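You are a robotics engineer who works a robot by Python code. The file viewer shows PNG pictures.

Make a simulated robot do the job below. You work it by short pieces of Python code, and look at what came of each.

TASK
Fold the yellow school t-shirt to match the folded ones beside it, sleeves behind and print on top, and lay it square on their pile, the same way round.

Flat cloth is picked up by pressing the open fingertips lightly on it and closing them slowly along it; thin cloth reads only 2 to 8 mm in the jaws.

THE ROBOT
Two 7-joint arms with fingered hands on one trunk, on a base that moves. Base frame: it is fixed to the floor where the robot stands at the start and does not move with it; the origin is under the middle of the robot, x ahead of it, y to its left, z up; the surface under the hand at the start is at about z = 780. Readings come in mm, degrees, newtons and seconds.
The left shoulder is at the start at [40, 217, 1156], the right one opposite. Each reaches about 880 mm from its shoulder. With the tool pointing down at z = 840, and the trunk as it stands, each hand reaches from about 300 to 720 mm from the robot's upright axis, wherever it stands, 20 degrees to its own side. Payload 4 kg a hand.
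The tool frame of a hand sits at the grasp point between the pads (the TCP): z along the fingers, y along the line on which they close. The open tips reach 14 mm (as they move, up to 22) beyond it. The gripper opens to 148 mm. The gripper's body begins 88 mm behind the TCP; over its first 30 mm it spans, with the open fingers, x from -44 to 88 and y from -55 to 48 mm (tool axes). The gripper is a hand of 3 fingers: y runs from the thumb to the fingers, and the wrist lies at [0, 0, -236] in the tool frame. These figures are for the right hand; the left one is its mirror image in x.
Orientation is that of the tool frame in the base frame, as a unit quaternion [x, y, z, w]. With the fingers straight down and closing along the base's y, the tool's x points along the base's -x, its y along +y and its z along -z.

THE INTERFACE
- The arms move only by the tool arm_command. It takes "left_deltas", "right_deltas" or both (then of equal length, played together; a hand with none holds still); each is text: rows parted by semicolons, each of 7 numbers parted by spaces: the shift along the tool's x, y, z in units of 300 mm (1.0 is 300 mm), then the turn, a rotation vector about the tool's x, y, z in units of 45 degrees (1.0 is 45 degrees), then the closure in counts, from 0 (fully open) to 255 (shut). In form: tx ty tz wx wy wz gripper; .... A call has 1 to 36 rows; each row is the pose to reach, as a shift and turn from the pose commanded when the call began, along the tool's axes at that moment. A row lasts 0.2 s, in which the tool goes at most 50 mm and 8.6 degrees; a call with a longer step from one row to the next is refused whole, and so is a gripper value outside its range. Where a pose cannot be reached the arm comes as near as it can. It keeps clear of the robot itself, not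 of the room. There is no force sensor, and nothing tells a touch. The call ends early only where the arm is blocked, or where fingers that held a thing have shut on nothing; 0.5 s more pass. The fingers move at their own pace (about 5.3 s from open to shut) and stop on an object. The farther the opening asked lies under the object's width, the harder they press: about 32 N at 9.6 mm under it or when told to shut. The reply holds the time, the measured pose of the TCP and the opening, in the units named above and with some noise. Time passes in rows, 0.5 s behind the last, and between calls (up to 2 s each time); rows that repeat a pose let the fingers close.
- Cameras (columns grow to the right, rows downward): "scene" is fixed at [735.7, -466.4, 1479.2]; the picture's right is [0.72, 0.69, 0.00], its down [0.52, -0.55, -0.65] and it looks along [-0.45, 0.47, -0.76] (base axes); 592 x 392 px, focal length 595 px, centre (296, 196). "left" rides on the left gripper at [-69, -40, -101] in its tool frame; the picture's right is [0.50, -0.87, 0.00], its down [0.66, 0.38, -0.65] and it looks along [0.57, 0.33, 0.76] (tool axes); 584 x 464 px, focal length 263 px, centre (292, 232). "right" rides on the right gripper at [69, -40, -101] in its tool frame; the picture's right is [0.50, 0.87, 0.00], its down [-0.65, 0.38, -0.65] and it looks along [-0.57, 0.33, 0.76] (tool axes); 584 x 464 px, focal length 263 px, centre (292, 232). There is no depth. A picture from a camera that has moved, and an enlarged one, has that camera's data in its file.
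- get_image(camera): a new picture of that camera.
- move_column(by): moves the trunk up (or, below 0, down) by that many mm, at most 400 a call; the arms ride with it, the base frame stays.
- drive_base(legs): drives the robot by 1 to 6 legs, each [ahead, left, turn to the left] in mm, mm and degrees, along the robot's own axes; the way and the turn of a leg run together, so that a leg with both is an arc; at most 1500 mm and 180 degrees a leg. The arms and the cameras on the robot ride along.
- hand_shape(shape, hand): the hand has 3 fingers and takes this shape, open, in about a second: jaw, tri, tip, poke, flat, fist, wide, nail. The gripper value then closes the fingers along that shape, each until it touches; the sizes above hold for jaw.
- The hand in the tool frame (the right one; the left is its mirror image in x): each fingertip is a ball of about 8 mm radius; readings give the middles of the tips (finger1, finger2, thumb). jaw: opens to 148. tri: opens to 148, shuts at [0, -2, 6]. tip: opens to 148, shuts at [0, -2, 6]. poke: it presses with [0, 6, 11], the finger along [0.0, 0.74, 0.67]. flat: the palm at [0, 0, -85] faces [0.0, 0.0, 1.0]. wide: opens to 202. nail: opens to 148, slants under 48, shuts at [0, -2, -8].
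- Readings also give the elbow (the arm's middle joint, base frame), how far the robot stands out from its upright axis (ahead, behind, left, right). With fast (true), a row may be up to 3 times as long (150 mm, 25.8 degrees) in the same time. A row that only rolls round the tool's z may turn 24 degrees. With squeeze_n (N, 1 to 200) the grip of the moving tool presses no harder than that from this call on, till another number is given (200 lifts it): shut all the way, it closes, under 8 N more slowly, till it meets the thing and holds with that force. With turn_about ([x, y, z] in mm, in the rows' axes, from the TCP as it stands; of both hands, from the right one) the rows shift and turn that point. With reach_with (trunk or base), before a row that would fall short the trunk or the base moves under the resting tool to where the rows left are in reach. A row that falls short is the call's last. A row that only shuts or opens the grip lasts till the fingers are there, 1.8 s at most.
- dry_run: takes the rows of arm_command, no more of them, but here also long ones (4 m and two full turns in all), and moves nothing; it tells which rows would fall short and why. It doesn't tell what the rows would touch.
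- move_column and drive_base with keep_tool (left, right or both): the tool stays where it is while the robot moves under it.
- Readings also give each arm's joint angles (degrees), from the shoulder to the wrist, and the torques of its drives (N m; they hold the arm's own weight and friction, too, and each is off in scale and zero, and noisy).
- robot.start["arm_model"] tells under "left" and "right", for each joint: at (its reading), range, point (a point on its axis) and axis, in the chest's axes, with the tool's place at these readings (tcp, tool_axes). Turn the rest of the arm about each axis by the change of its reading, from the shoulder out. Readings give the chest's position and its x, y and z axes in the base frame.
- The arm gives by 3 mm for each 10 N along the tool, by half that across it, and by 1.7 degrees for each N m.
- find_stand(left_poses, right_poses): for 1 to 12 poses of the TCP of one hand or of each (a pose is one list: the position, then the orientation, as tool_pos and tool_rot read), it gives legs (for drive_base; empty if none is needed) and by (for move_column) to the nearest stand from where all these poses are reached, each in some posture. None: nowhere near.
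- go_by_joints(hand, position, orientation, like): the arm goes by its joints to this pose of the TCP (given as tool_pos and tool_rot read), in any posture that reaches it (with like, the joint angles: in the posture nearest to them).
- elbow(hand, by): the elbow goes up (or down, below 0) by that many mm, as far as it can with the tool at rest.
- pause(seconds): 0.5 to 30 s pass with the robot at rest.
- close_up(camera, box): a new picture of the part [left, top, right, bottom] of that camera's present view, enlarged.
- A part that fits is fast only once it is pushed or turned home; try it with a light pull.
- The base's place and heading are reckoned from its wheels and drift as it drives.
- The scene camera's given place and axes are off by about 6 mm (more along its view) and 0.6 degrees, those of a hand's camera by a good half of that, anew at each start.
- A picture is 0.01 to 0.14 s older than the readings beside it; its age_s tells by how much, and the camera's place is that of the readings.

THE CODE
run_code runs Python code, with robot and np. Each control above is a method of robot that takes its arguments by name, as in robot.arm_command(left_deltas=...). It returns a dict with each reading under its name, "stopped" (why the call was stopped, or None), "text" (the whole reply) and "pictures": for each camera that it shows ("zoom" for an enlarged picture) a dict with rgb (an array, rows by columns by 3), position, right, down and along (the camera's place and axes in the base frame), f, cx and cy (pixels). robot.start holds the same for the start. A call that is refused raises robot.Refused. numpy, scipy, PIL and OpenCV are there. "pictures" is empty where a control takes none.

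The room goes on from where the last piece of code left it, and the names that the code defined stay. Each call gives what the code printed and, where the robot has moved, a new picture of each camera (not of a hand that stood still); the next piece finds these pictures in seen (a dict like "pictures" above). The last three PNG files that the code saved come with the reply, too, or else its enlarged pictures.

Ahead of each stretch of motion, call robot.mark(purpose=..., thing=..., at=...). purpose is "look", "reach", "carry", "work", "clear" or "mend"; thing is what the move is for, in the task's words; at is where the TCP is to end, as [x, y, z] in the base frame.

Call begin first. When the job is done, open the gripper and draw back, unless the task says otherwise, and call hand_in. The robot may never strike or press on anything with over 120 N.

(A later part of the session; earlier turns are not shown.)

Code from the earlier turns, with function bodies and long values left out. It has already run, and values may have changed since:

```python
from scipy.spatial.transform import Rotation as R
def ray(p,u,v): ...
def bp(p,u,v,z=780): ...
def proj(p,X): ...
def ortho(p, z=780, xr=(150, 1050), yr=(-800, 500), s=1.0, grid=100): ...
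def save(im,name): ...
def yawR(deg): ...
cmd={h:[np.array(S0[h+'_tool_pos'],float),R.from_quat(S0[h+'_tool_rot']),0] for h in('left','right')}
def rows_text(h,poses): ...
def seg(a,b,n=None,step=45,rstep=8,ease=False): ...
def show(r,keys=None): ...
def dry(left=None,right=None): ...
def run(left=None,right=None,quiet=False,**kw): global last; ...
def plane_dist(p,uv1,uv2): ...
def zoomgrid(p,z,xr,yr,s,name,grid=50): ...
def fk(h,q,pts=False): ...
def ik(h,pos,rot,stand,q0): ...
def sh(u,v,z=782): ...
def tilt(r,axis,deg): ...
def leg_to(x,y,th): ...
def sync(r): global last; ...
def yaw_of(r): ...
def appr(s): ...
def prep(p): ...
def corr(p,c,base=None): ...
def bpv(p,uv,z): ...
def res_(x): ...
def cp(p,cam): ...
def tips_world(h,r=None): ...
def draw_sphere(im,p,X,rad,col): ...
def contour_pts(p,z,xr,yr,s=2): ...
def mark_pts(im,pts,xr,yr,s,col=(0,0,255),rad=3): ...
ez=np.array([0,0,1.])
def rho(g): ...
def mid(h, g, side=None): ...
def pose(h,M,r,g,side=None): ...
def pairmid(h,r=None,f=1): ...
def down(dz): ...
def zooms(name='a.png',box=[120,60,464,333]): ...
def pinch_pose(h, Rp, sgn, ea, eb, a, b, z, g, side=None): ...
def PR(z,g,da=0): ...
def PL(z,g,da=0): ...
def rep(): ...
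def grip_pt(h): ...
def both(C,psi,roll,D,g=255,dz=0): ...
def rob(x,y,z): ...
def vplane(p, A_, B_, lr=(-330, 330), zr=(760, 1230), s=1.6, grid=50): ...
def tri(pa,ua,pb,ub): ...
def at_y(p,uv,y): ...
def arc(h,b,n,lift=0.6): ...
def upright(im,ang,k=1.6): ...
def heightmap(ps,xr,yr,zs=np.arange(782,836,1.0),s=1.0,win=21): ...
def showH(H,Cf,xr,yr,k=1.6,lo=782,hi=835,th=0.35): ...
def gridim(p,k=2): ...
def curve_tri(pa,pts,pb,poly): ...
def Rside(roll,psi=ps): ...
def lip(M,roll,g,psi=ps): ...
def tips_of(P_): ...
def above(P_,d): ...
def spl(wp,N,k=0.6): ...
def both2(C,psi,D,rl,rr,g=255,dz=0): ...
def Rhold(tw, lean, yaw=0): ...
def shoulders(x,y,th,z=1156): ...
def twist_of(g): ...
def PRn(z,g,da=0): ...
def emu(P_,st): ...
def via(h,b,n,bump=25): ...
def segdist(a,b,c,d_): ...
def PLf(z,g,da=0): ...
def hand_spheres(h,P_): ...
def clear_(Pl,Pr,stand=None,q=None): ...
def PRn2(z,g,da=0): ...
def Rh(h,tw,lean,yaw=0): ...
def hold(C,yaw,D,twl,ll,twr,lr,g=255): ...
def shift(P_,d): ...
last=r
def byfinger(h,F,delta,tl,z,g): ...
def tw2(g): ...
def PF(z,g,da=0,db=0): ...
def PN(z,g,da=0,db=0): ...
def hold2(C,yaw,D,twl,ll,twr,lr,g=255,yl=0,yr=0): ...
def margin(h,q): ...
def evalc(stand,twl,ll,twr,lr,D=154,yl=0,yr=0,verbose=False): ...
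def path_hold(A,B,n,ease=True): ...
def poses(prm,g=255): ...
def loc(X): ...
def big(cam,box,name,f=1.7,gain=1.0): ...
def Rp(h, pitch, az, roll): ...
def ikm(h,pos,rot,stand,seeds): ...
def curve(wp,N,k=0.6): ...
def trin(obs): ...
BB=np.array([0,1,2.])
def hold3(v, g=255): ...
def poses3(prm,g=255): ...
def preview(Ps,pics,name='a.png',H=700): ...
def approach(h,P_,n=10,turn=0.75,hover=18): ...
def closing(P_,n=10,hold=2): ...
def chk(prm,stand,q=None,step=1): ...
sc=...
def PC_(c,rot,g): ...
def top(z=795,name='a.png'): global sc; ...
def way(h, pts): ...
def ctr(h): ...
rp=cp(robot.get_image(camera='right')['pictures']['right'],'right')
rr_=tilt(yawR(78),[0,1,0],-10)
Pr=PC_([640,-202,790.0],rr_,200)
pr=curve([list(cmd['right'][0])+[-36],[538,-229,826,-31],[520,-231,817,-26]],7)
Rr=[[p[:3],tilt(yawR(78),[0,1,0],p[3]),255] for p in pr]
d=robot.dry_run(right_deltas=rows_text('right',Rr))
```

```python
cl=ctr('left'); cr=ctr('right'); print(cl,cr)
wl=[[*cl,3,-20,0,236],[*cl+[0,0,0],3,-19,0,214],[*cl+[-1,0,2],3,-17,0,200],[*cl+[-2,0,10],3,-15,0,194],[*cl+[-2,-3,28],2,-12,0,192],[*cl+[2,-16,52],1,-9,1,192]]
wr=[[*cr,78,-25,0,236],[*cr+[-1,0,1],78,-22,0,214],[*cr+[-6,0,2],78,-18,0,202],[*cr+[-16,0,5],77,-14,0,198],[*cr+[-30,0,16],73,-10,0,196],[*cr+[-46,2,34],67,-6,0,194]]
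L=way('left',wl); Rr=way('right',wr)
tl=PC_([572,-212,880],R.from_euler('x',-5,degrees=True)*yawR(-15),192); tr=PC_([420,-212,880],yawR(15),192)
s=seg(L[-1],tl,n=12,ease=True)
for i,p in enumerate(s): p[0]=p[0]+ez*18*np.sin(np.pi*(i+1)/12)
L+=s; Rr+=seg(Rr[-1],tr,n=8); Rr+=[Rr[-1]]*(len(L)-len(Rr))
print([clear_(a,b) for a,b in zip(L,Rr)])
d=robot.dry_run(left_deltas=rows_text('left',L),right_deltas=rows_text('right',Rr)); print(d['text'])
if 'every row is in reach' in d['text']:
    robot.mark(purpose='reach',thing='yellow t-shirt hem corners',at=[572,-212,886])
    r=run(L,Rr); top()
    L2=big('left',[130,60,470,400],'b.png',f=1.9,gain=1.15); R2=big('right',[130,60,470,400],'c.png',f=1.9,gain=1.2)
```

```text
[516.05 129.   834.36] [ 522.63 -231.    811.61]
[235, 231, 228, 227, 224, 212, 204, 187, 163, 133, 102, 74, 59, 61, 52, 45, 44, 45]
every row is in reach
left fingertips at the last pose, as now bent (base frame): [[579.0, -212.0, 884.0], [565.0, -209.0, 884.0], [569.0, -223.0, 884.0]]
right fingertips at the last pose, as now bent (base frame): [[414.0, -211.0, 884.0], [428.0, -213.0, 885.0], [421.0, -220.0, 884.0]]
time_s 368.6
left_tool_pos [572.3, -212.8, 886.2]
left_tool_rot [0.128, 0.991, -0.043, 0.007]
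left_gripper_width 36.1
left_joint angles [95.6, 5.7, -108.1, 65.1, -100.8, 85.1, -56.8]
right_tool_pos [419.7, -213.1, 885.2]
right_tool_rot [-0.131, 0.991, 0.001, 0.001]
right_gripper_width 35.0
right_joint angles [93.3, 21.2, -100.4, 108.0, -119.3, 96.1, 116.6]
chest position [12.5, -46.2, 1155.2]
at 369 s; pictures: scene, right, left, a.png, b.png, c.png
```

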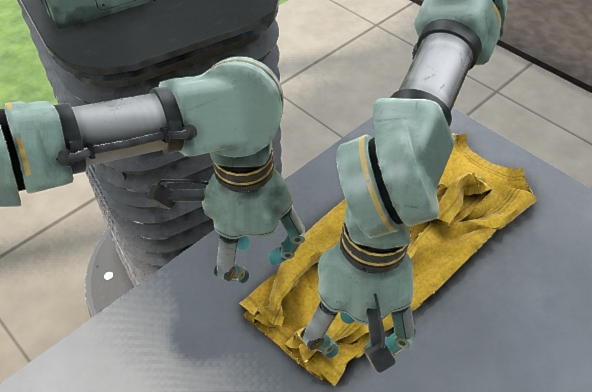

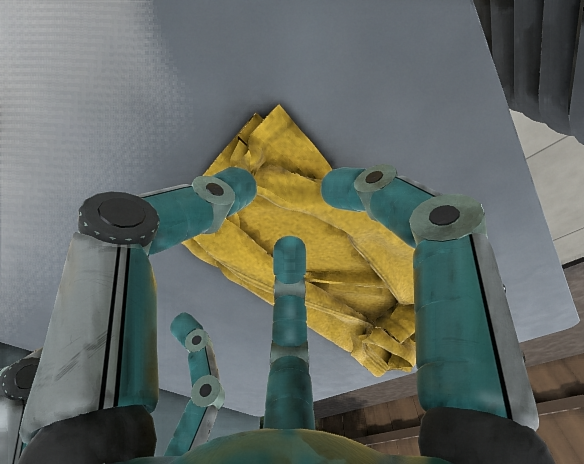

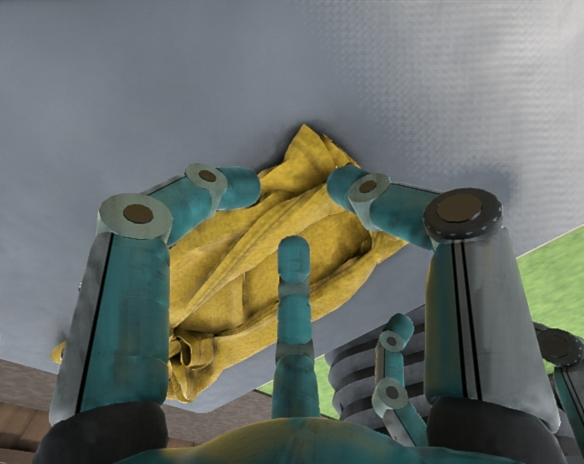

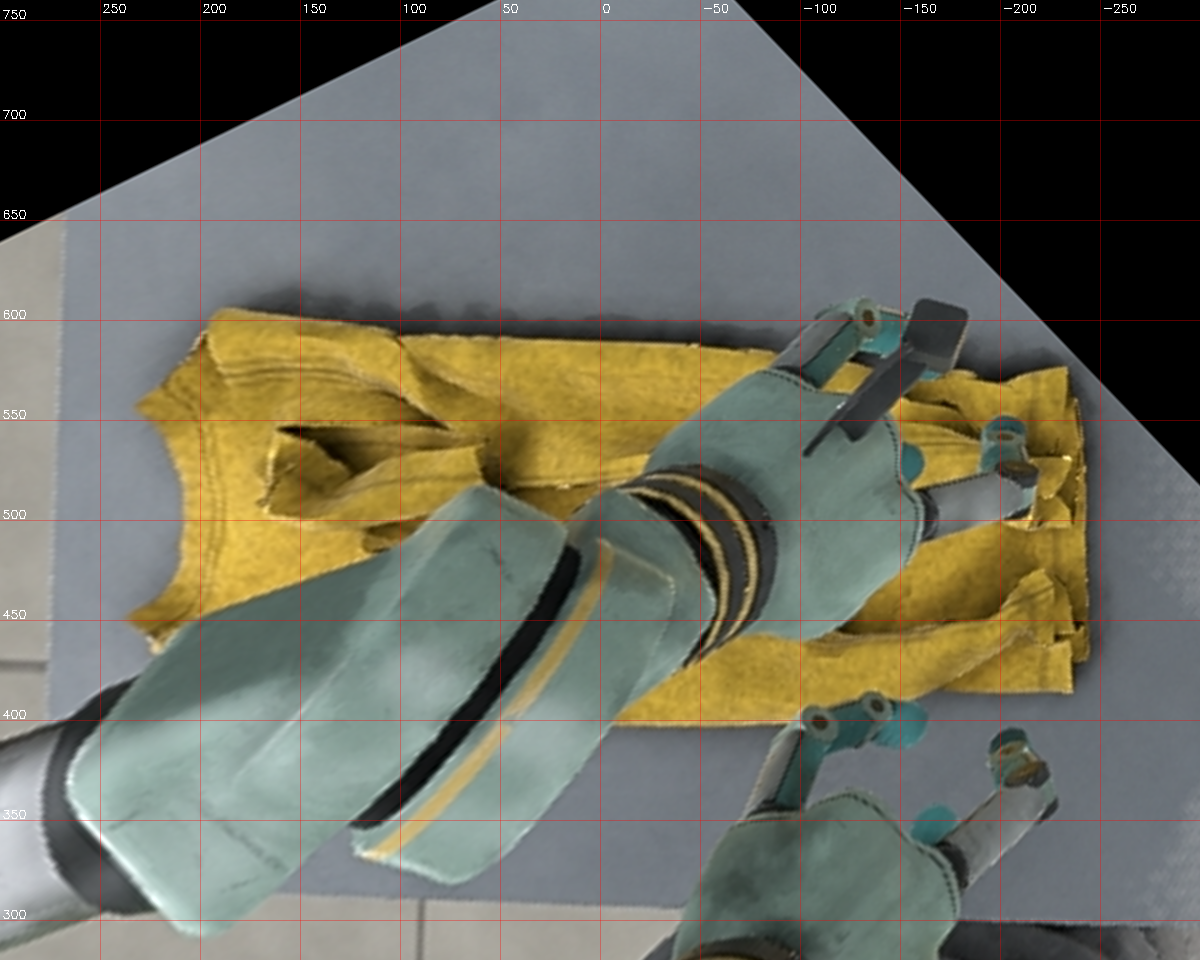

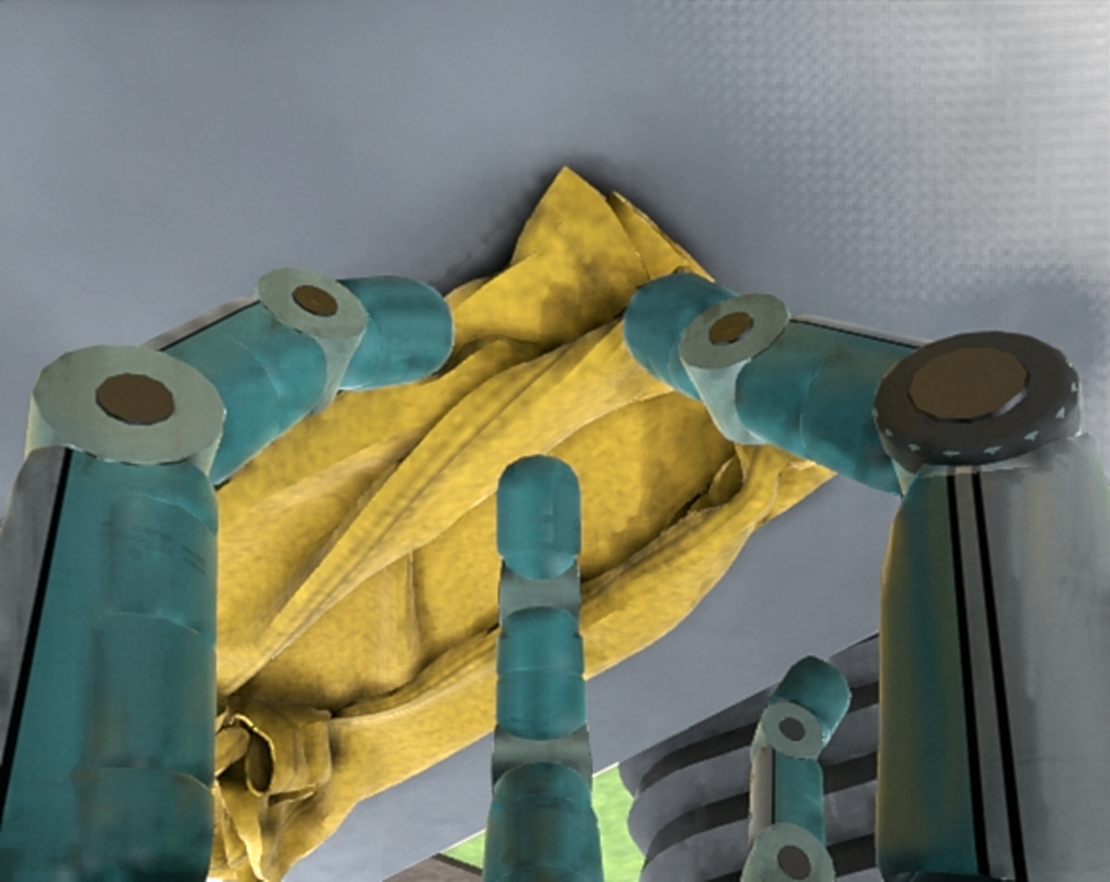

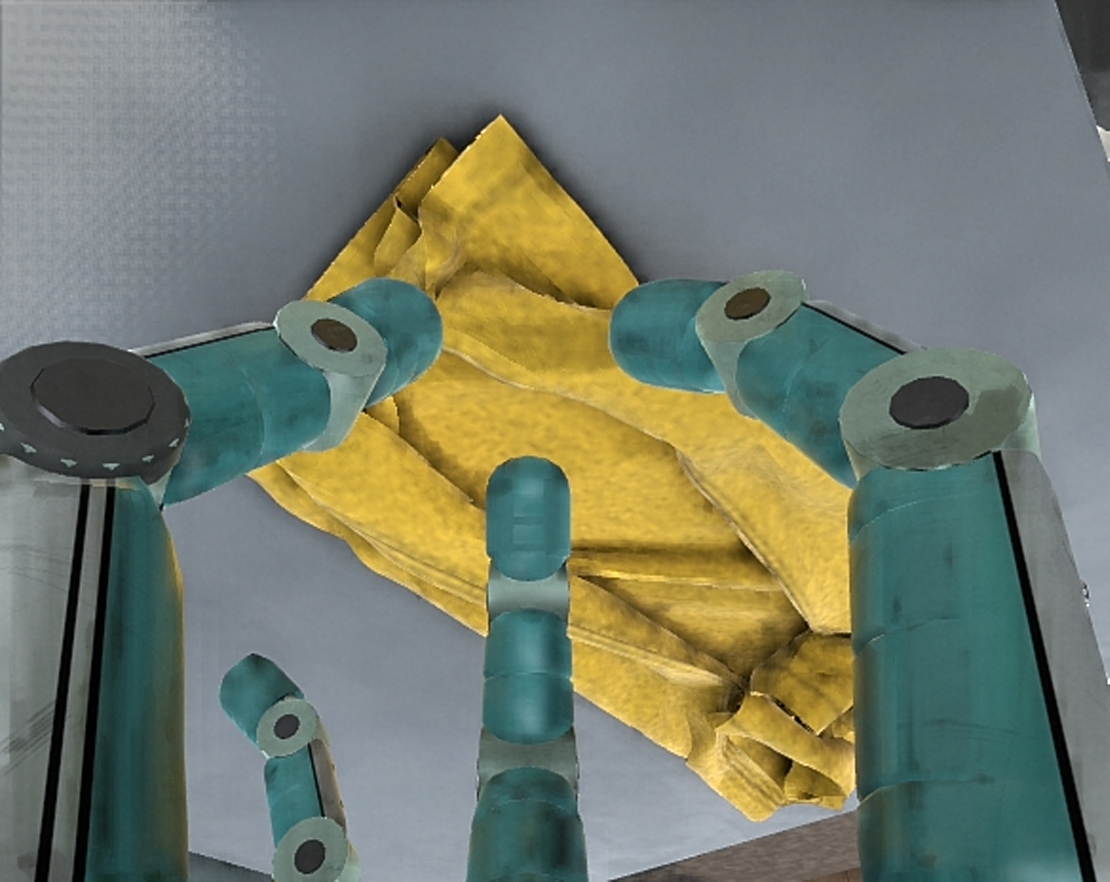

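```python
S2=big('scene',[230,280,370,392],'s.png',f=1.6,gain=1.3)
def s2(u,v): return tuple(proj(S2,bp(sc,u,v,790))[0])
for nm,obs in [('far outer',[(L2,(566,168)),(R2,(248,474)),(sc,(333.5,385))]),('far bottom',[(L2,(613,192)),(sc,(323,380.5))]),('near outer',[(R2,(500,115)),(sc,(239.5,304))]),('near bottom',[(R2,(441,139)),(sc,(244.5,316))])]:
    print(nm,*trin(obs))
Pl=PC_([558,-224,789],R.from_euler('x',-3,degrees=True)*yawR(-15),186); Pr=PC_([429,-226,789],yawR(15),186)
print(clear_(Pl,Pr),tips_of(Pl),tips_of(Pr))
preview([Pl,Pr],[L2,R2])
```

```text
far outer [ 572.4 -226.5  789.7] [7.6, 11.9, 4.5]
far bottom [ 564.2 -240.9  806.3] [0.9, 0.9]
near outer [ 409.7 -233.2  784.3] [0.6, 0.6]
near bottom [ 426.6 -240.2  782.5] [0.7, 0.7]
21 [[ 538. -204.  788.]
 [ 585. -217.  789.]
 [ 551. -251.  790.]] [[ 402. -219.  789.]
 [ 449. -206.  789.]
 [ 436. -253.  789.]]
at 369 s; pictures: s.png, a.png
```

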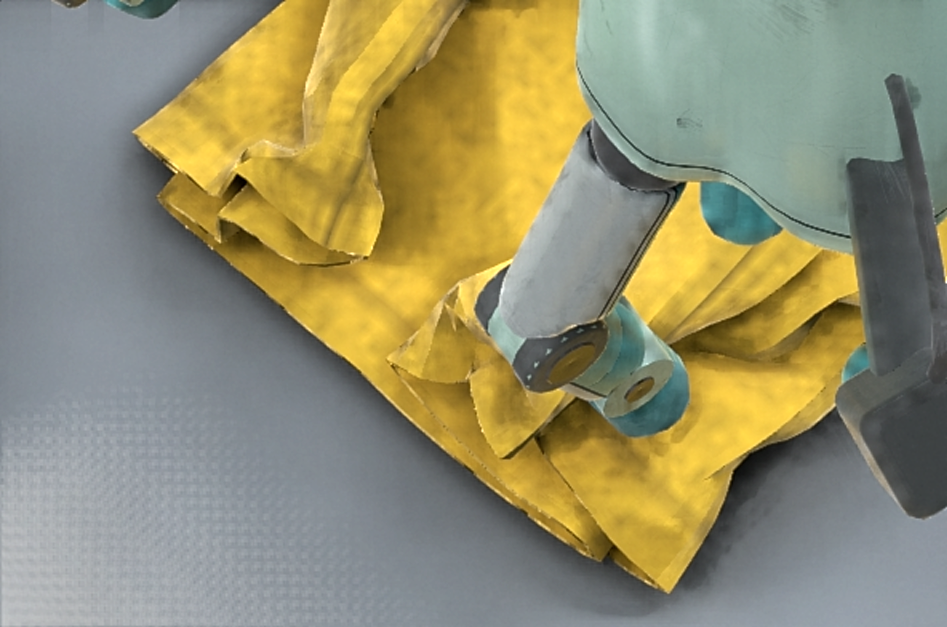

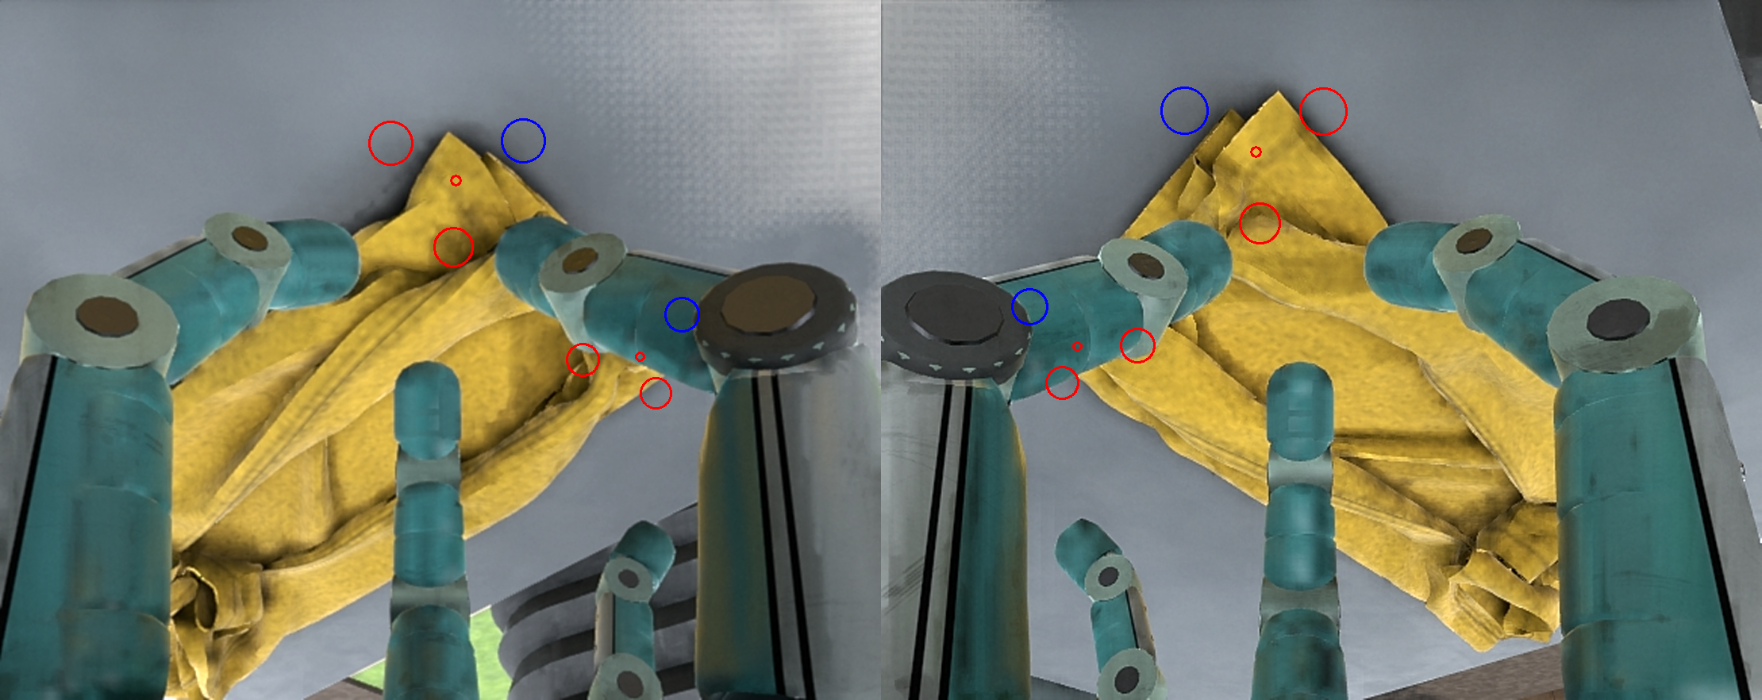

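```python
Pl=PC_([562,-219,789],R.from_euler('x',-3,degrees=True)*yawR(-15),186); Pr=PC_([425,-221,789],yawR(15),186)
L=approach('left',Pl,7,0.6)+closing(Pl,8,2); Rr=approach('right',Pr,7,0.6)+closing(Pr,8,2)
L+=seg(L[-1],shift(L[-1],np.array([9,14,52.])),n=5,ease=True); Rr+=seg(Rr[-1],shift(Rr[-1],np.array([-6,14,52.])),n=5,ease=True)
robot.mark(purpose='reach',thing='yellow t-shirt hem corners',at=[562,-219,795])
r=run(L,Rr); print(last['left_fingertips'],last['right_fingertips'])
S2=big('scene',[200,200,420,392],'b.png',f=2.0,gain=1.3)
```

```text
time_s 375.0
left_tool_pos [570.5, -206.0, 847.1]
left_tool_rot [0.129, 0.991, -0.028, 0.003]
left_gripper_width 17.9
left_joint angles [92.3, 4.9, -110.1, 63.7, -101.8, 83.2, -56.5]
right_tool_pos [418.4, -208.1, 846.5]
right_tool_rot [-0.131, 0.991, 0.001, 0.001]
right_gripper_width 18.6
right_joint angles [88.7, 20.3, -101.8, 107.0, -123.3, 93.9, 118.3]
chest position [12.4, -46.3, 1155.2]
[[-6.3, 1.8, -0.1], [4.8, 4.4, 0.7], [0.5, -8.9, 2.2]] [[7.9, 3.2, 1.4], [-7.6, 4.3, 0.6], [-0.2, -10.2, 1.8]]
at 375 s; pictures: scene, right, left, b.png
```

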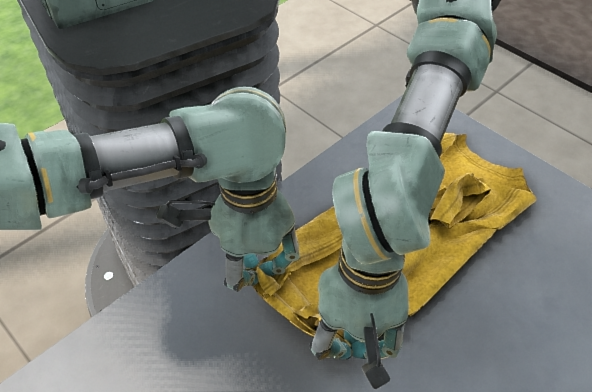

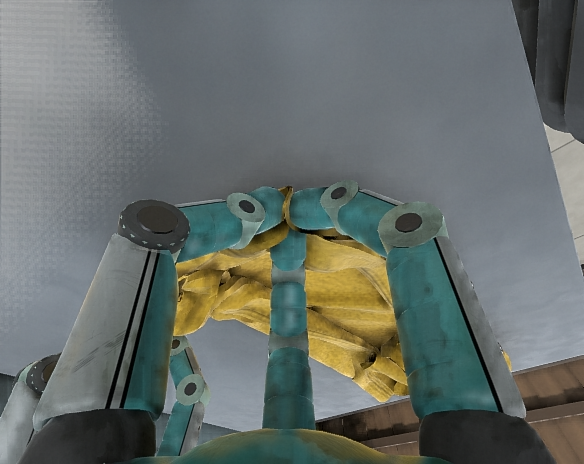

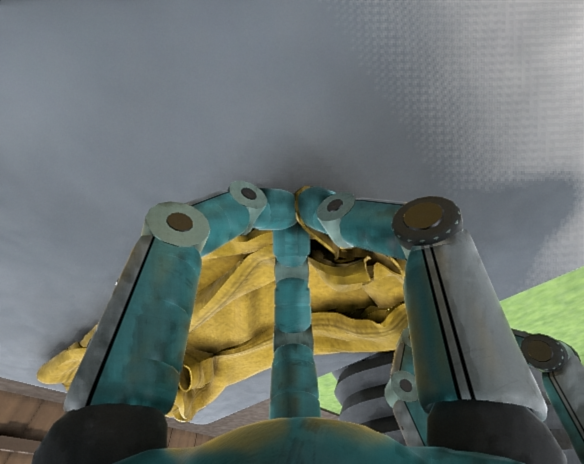

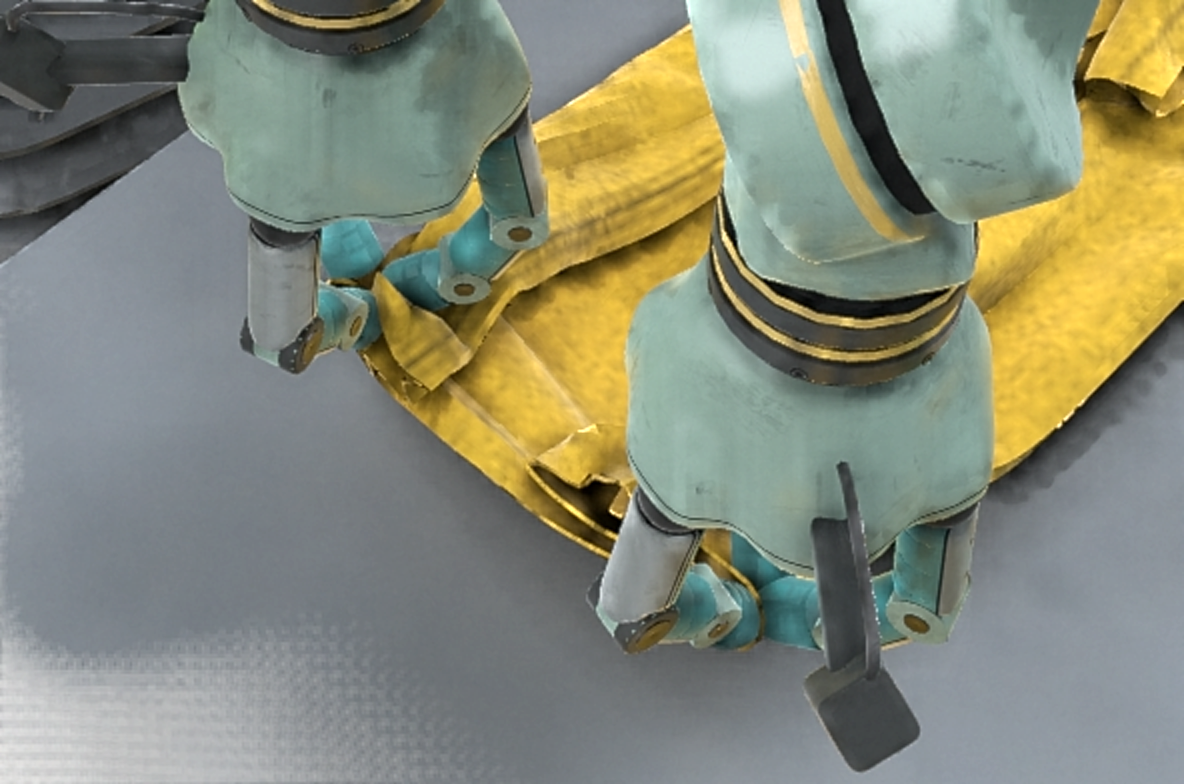

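```python
import inspect
top(795,'a.png')
pl=robot.get_image(camera='left')['pictures']['left']; pr=robot.get_image(camera='right')['pictures']['right']
save(np.hstack([pl['rgb'],pr['rgb']]),'b.png')
z=big('scene',[0,20,400,330],'c.png',f=1.5)
print(BB)
print(last['text'])
```

```text
[0. 1. 2.]
time_s: 375.0
left_tool_pos: [570.5, -206.0, 847.1]
left_tool_rot: [0.129, 0.991, -0.028, 0.003]
left_gripper_width: 17.9
left_shape: jaw
left_fingertips: [[-6.3, 1.8, -0.1], [4.8, 4.4, 0.7], [0.5, -8.9, 2.2]]
left_joint angles: [92.3, 4.9, -110.1, 63.7, -101.8, 83.2, -56.5]
left_joint torques: [31.29, -0.53, 3.54, -0.38, -0.06, -0.1, 0.04]
left_elbow: [458.0, 56.0, 1160.0]
right_tool_pos: [418.4, -208.1, 846.5]
right_tool_rot: [-0.131, 0.991, 0.001, 0.001]
right_gripper_width: 18.6
right_shape: jaw
right_fingertips: [[7.9, 3.2, 1.4], [-7.6, 4.3, 0.6], [-0.2, -10.2, 1.8]]
right_joint angles: [88.7, 20.3, -101.8, 107.0, -123.3, 93.9, 118.3]
right_joint torques: [17.5, 1.78, 6.73, 0.78, 0.22, 0.26, -0.07]
right_elbow: [298.0, -455.0, 1142.0]
left joints allow a turn about the tool's z of: [110.0, -250.0]
right joints allow a turn about the tool's z of: [80.0, -300.0]
trunk travel left (down, up): [-327.0, 179.0]
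robot x, y, heading: [4.7, -45.7, -15.9]
stands out: [680.0, 280.0, 300.0, 380.0]
chest position: [12.4, -46.3, 1155.2]
chest axes: [[0.9618, -0.2737, -0.0052], [0.2737, 0.9618, 0.0004], [0.0049, -0.0018, 1.0]]
at 379 s; pictures: a.png, b.png, c.png
```

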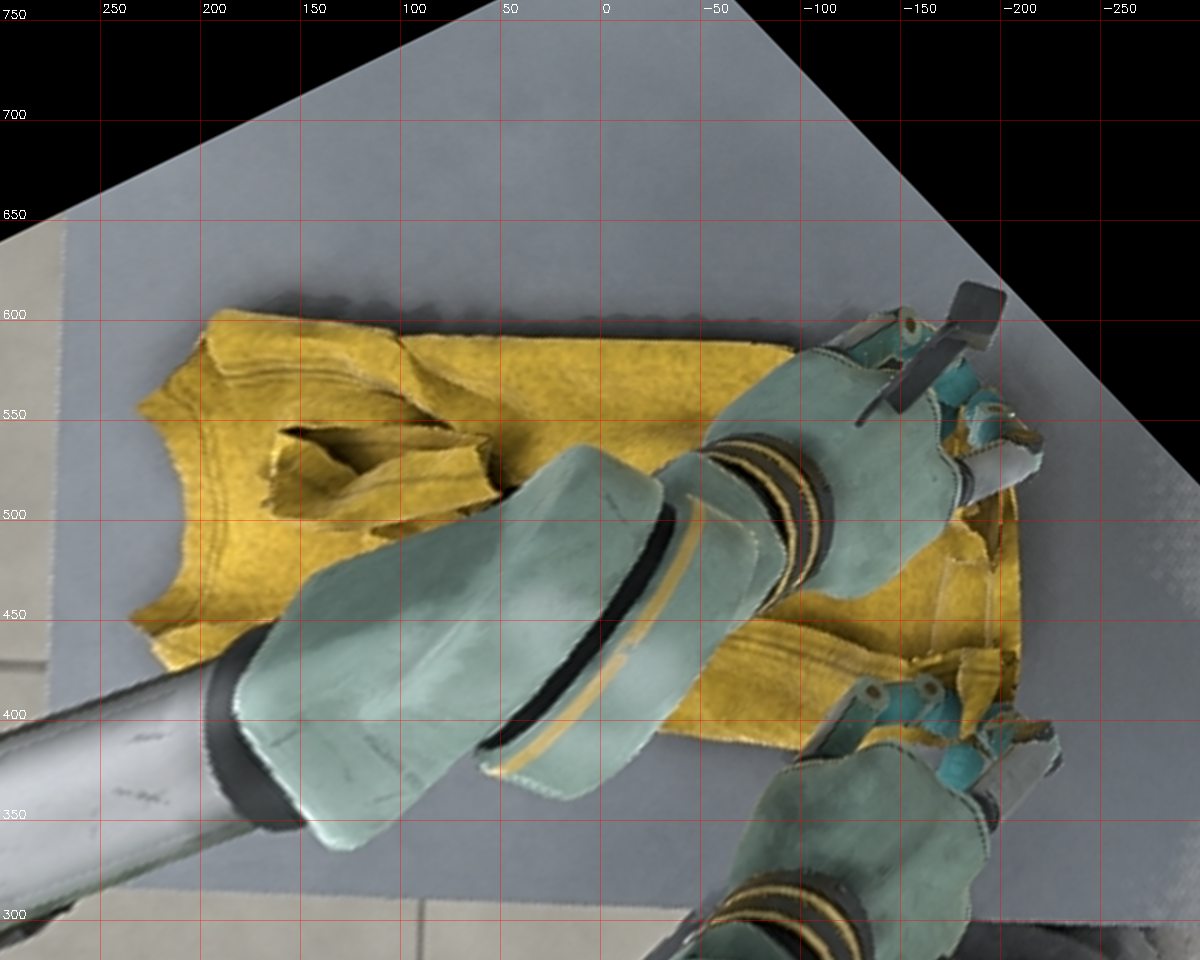

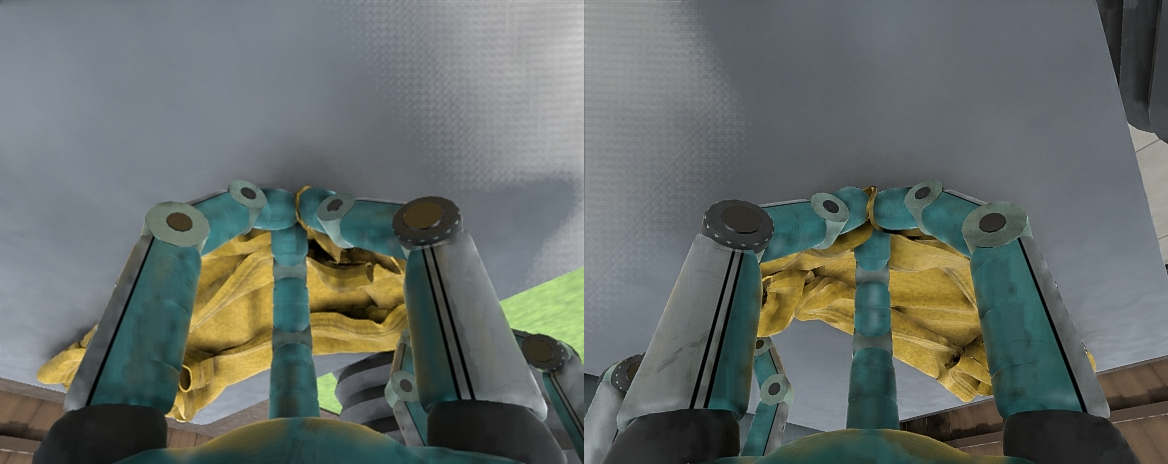

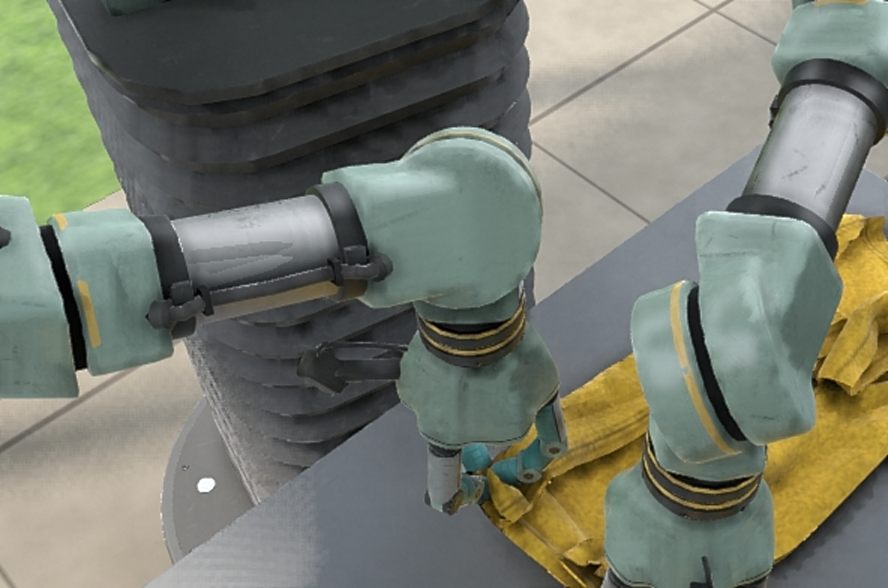

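```python
z=big('scene',[190,200,350,340],'a.png',f=1.6)
zl=big('left',[150,170,450,420],'b.png',f=1.5,gain=1.2)
zr=big('right',[140,170,440,420],'c.png',f=1.5,gain=1.2)
```

```text
at 382 s; pictures: a.png, b.png, c.png
```

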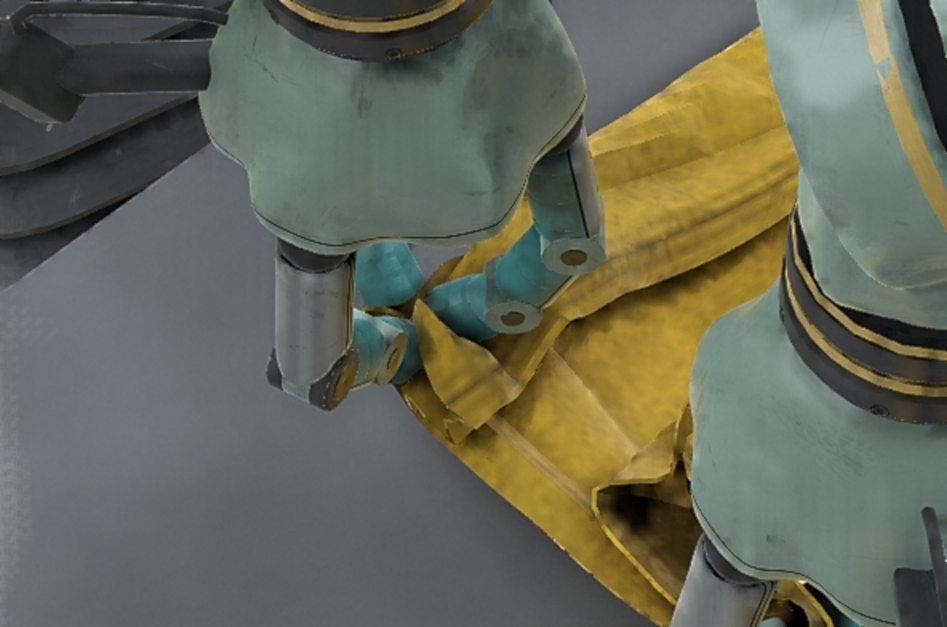

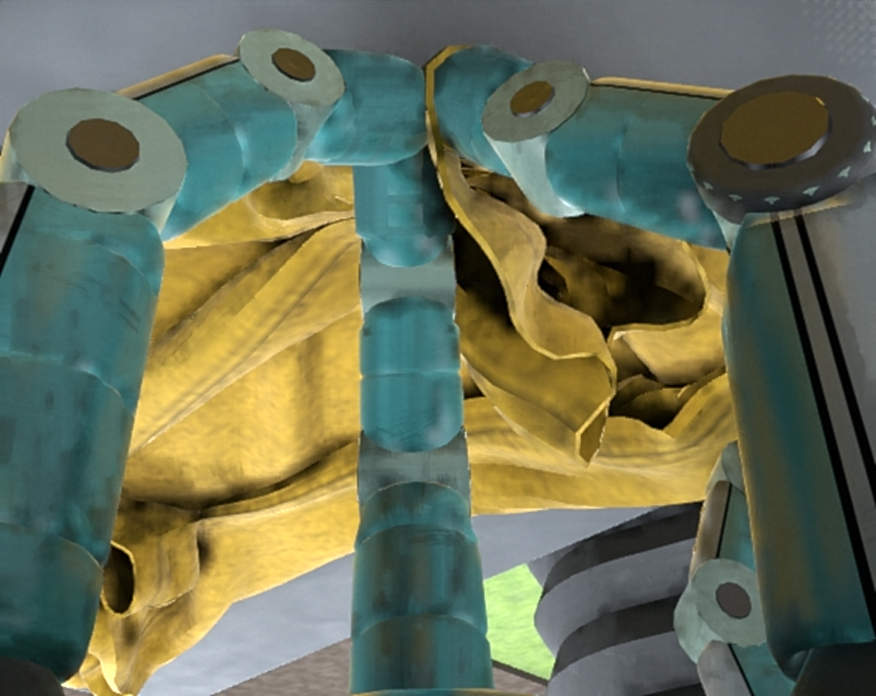

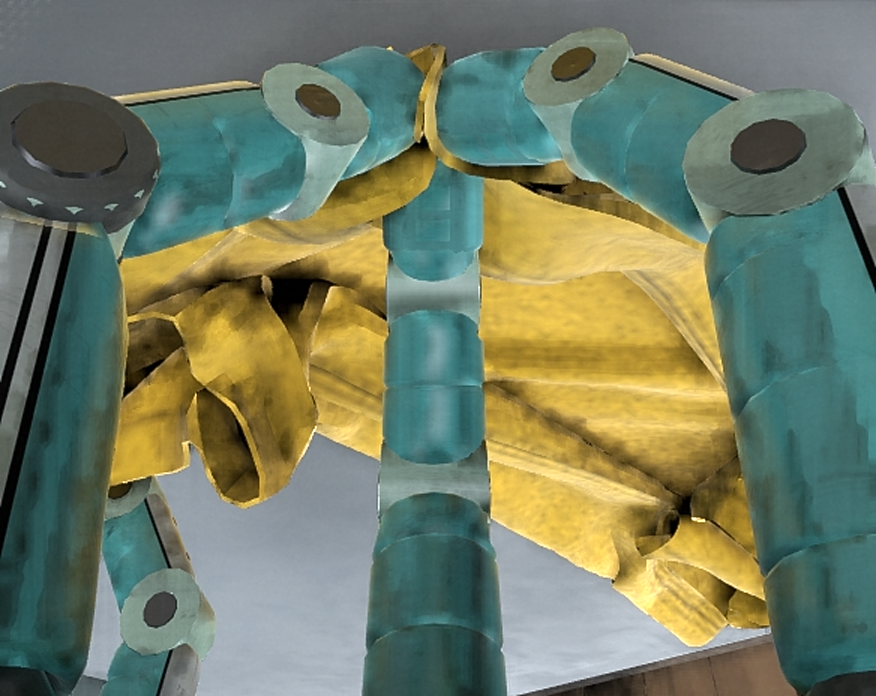

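```python
v0=[494.5,-206,845,0,152, 0,3,-15, 0,0,15]
a,b=hold3(v0); print(a[0]-cmd['left'][0], b[0]-cmd['right'][0])
up=curve([v0,[495,-170,893,0,155,0,3,-12,0,0,12],[497,-110,945,0,158,0,3,-8,0,0,8],[499,-45,975,0,160,0,3,-5,0,0,5]],12)
st0=(4.7,-45.7,-15.9,1156)
o,q=chk(up,st0); print(o); print(q)
qa={k:q[k].copy() for k in('left','right')}
for sy in(100,160,220,280):
  for th in(-16,-25,-8):
    st=(4.7,sy,th,1156)
    for le in(0,25):
        dn=curve([up[-1],[500,5,980,0,160,0,3+le*.1,-4,0,le*.1,4],[500,65,962,0,160,0,le*.3,-3,0,le*.3,3],[501,125,920,0,160,0,le*.6,-2,0,le*.6,2],[501,175,865,0,160,0,le*.9,0,0,le*.9,0],[501,208,815,0,160,0,le,0,0,le,0]],10)
        qq={k:qa[k].copy() for k in qa}
        for s_ in np.linspace(0,1,4)[1:]:
            o1,qq=chk([up[-1]],tuple(np.array(st0)+(np.array(st)-st0)*s_),qq)
        o,qq=chk(dn,st,qq); o=np.array(o1+o)
        print(sy,th,le,'clear',o[:,0].min(),'err',o[:,1].max(),o[:,2].max(),'marg',o[:,3].min(),o[:,4].min(),qq['left'].round(),qq['right'].round())
```

```text
[-0.76 -2.17  0.06] [-0.24  0.03  0.  ]
[(51, 0, 0, 28, 38), (52, 0, 0, 29, 38), (53, 0, 0, 31, 38), (54, 0, 0, 33, 37), (53, 0, 0, 36, 35), (53, 0, 0, 37, 33), (53, 0, 0, 37, 31), (52, 0, 0, 37, 28), (52, 0, 0, 37, 26), (52, 0, 0, 36, 23), (52, 0, 0, 36, 21), (51, 0, 0, 36, 19)]
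{'left': array([ 108.18,   29.04, -110.69,   86.22,  -99.41,   92.29,  -54.05]), 'right': array([  99.46,   -3.  ,  -90.97,   93.29, -114.27,  106.57,  131.29]), 'lefte': np.float64(5.7173898997581066e-05), 'righte': np.float64(7.820238754421947e-05)}
100 -16 0 clear 47 err 0 0 marg 29 2 [  94.   40. -117.   91. -109.   78.  -47.] [  81.  -21. -101.   73. -125.   96.  140.]
100 -16 25 clear 34 err 0 65 marg 29 0 [  83.   55. -103.   92.  -93.   61.  -61.] [  71.  -23.  -92.   73. -164.  136.  118.]
100 -25 0 clear 47 err 0 31 marg 27 0 [  96.   54. -120.  100. -112.   77.  -42.] [  70.  -23.  -90.   76. -145.  108.  129.]
100 -25 25 clear 39 err 0 107 marg 37 0 [  86.   68. -108.  100.  -93.   57.  -57.] [  69.  -23.  -92.   81. -164.  132.  119.]
100 -8 0 clear 42 err 0 0 marg 16 11 [  92.   29. -115.   82. -107.   79.  -53.] [  81.  -12. -100.   81. -127.   97.  147.]
100 -8 25 clear 29 err 0 26 marg 16 0 [  82.   43. -100.   84.  -93.   65.  -66.] [  72.  -23.  -93.   66. -164.  140.  117.]
160 -16 0 clear 47 err 0 0 marg 17 11 [  93.   32. -115.   87. -108.   79.  -43.] [  82.  -11. -100.   84. -126.   97.  141.]
160 -16 25 clear 42 err 0 19 marg 17 0 [  82.   48. -101.   91.  -97.   61.  -52.] [  73.  -23.  -95.   70. -164.  139.  114.]
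160 -25 0 clear 47 err 0 0 marg 29 1 [  95.   46. -117.   96. -111.   78.  -37.] [  82.  -21. -102.   76. -124.   96.  134.]
160 -25 25 clear 47 err 0 62 marg 33 0 [  84.   61. -105.   99.  -98.   56.  -47.] [  72.  -23.  -94.   78. -164.  135.  115.]
160 -8 0 clear 29 err 3 0 marg 0 20 [  79.   23.  -92.   78. -129.   99.  -57.] [  81.   -2.  -99.   91. -128.   97.  147.]
160 -8 25 clear 29 err 3 0 marg 0 1 [  67.   35.  -74.   83. -118.   83.  -64.] [  88.  -22. -113.   71. -124.  114.  137.]
220 -16 0 clear 29 err 10 0 marg 0 20 [  89.   25. -110.   81. -111.   84.  -43.] [  82.   -2. -100.   92. -128.   97.  140.]
220 -16 25 clear 29 err 10 0 marg 0 2 [  79.   40.  -95.   89. -104.   64.  -47.] [  88.  -21. -114.   75. -126.  112.  134.]
220 -25 0 clear 47 err 0 0 marg 20 10 [  93.   37. -115.   91. -110.   79.  -35.] [  82.  -12. -101.   84. -125.   96.  133.]
220 -25 25 clear 47 err 0 18 marg 20 0 [  82.   53. -102.   97. -102.   57.  -40.] [  73.  -23.  -97.   74. -164.  137.  110.]
220 -8 0 clear 29 err 37 0 marg 0 25 [  79.   14.  -91.   70. -129.  100.  -57.] [  82.    7.  -99.   99. -129.   97.  146.]
220 -8 25 clear 28 err 37 0 marg 0 11 [  68.   27.  -75.   80. -120.   83.  -59.] [  88.  -12. -112.   83. -128.  114.  140.]
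280 -16 0 clear -35 err 67 0 marg 0 29 [  79.  -13.  -92.    2. -124.  106.  -93.] [  82.    7. -100.   98. -128.   96.  137.]
280 -16 25 clear -52 err 97 0 marg 0 11 [  77.   -2.  -78.    2. -107.   98. -107.] [  89.  -11. -113.   85. -130.  112.  135.]
280 -25 0 clear 34 err 17 0 marg 4 19 [  90.   29. -111.   83. -111.   82.  -35.] [  83.   -3. -101.   90. -126.   95.  131.]
280 -25 25 clear -56 err 123 0 marg 0 1 [  76.    8.  -89.    2.  -96.  101. -110.] [  89.  -21. -114.   77. -128.  110.  128.]
280 -8 0 clear 23 err 75 0 marg 0 28 [  79.    5.  -90.   60. -131.  101.  -58.] [  82.   16.  -99.  105. -130.   97.  143.]
280 -8 25 clear 27 err 75 0 marg 0 20 [  70.   19.  -78.   74. -119.   80.  -55.] [  88.   -2. -112.   93. -132.  114.  140.]
at 382 s; pictures: none, as the robot has not moved
```

```python
v0=[494.8,-205,845,0,152, 0,3,-15, 0,0,15]
up=curve([v0,[495,-172,893,0,155,0,2,-12,0,0,12],[497,-115,943,0,158,0,1,-9,0,0,9],[499,-58,971,0,160,0,0,-6,0,0,6],[500,-8,979,0,160,0,0,-4,0,0,4]],14)
o,q=chk(up,st0); print(o[-3:])
for sy in(150,175,200):
    qq={k:q[k].copy() for k in('left','right')}
    for s_ in np.linspace(0,1,4)[1:]:
        o1,qq=chk([up[-1]],tuple(np.array(st0)+(np.array((4.7,sy,-16,1156))-st0)*s_),qq)
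    print(sy,o1)
L,Rr=poses3(up)
d=dry(L,Rr)
robot.mark(purpose='work',thing='yellow t-shirt hem',at=[500,-8,980])
r=run(L,Rr)
top(795,'a.png')
z=big('scene',[200,60,520,340],'b.png',f=1.5)
```

```text
[(50, 0, 0, 34, 18), (49, 0, 0, 33, 16), (48, 0, 0, 33, 14)]
150 [(46, 0, 0, 24, 38)]
175 [(43, 0, 0, 19, 38)]
200 [(38, 0, 0, 13, 37)]
every row is in reach
left fingertips at the last pose, as now bent (base frame): [[586.0, -9.0, 980.0], [577.0, -4.0, 980.0], [579.0, -19.0, 979.0]]
right fingertips at the last pose, as now bent (base frame): [[412.0, -8.0, 980.0], [427.0, -6.0, 980.0], [420.0, -20.0, 979.0]]
time_s 388.2
left_tool_pos [580.2, -10.1, 981.5]
left_tool_rot [0.035, 0.999, -0.002, 0.001]
left_gripper_width 16.0
left_joint angles [111.4, 32.3, -113.1, 90.1, -100.5, 94.5, -54.2]
right_tool_pos [419.7, -10.0, 980.9]
right_tool_rot [-0.037, 0.999, 0.001, 0.003]
right_gripper_width 18.6
right_joint angles [100.5, -8.1, -89.9, 90.3, -114.4, 107.3, 134.0]
chest position [12.6, -44.2, 1155.2]
at 389 s; pictures: scene, right, left, a.png, b.png
```

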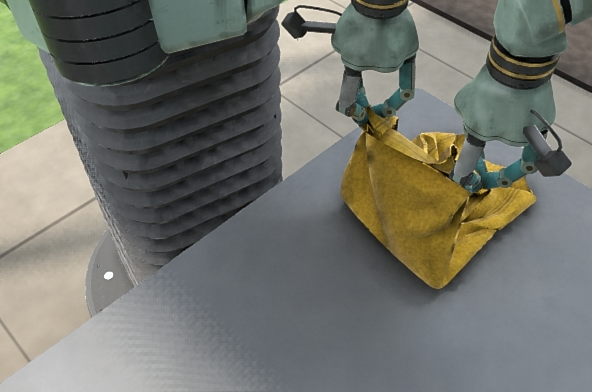

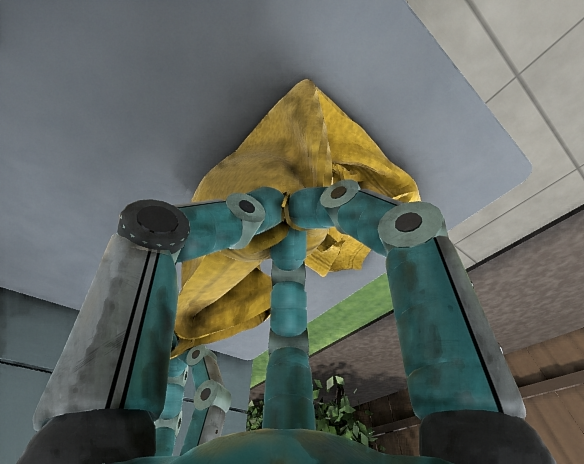

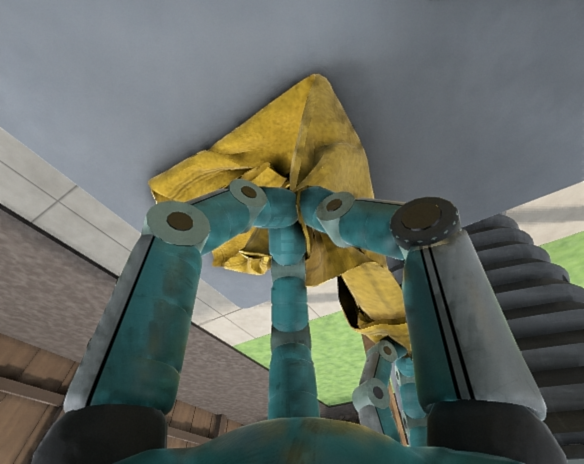

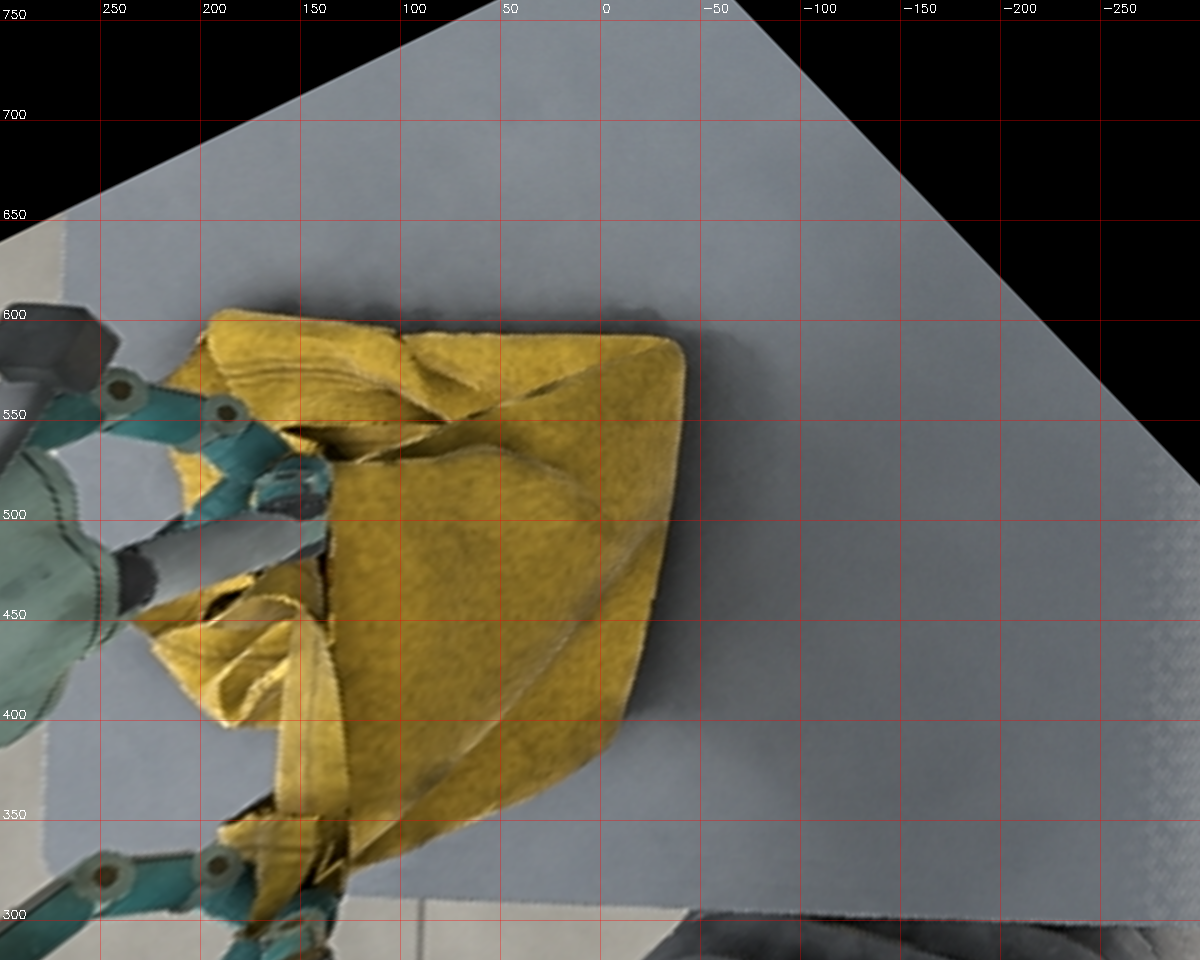

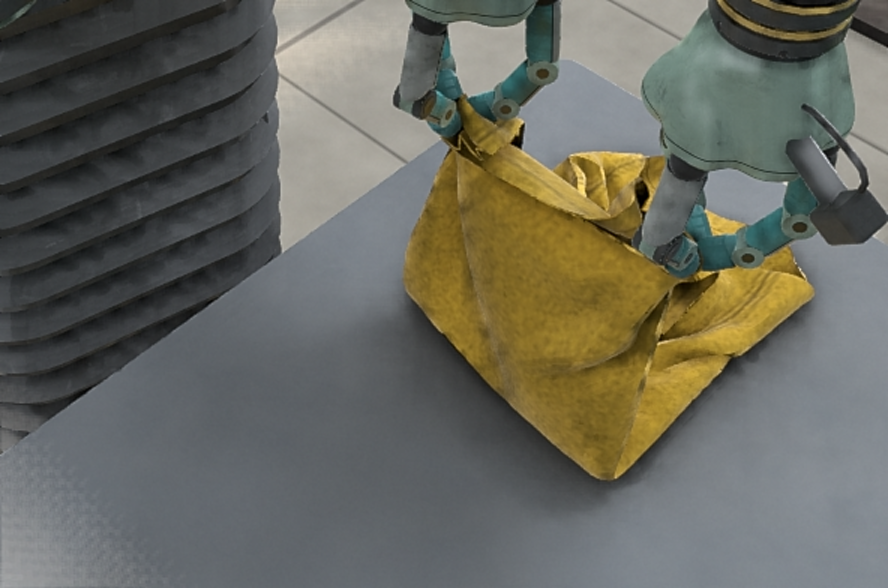

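```python
pl=cp(seen['left'],'left'); pr=cp(seen['right'],'right')
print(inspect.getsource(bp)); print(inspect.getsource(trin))
for zz in(784,792,800): print(zz,bp(pr,(307,80),zz).round(),bp(pl,(318,75),zz).round(), bp(z,(405,285),zz).round(), bp(z,(610,478),zz).round())
zl=big('left',[130,50,430,290],'a.png',f=1.5,gain=1.2)
zr=big('right',[160,50,460,290],'b.png',f=1.5,gain=1.2)
z2=big('scene',[325,85,505,245],'c.png',f=1.9)
```

```text
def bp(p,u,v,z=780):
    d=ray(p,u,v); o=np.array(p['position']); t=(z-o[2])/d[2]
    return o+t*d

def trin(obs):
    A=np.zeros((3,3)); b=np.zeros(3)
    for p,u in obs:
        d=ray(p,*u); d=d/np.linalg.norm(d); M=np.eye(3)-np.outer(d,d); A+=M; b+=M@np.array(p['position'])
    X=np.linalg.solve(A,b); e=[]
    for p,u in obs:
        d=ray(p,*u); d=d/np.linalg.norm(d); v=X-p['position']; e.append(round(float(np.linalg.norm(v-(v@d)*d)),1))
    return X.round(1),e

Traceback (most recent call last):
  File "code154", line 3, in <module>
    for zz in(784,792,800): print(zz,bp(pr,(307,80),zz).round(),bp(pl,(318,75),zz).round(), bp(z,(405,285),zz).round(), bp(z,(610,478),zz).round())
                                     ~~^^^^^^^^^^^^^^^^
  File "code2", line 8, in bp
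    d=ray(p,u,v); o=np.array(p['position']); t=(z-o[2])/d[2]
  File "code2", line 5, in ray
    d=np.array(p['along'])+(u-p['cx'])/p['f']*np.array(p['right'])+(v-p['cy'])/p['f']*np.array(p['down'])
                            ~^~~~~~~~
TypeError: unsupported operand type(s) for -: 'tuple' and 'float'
at 389 s; pictures: none, as the robot has not moved
```

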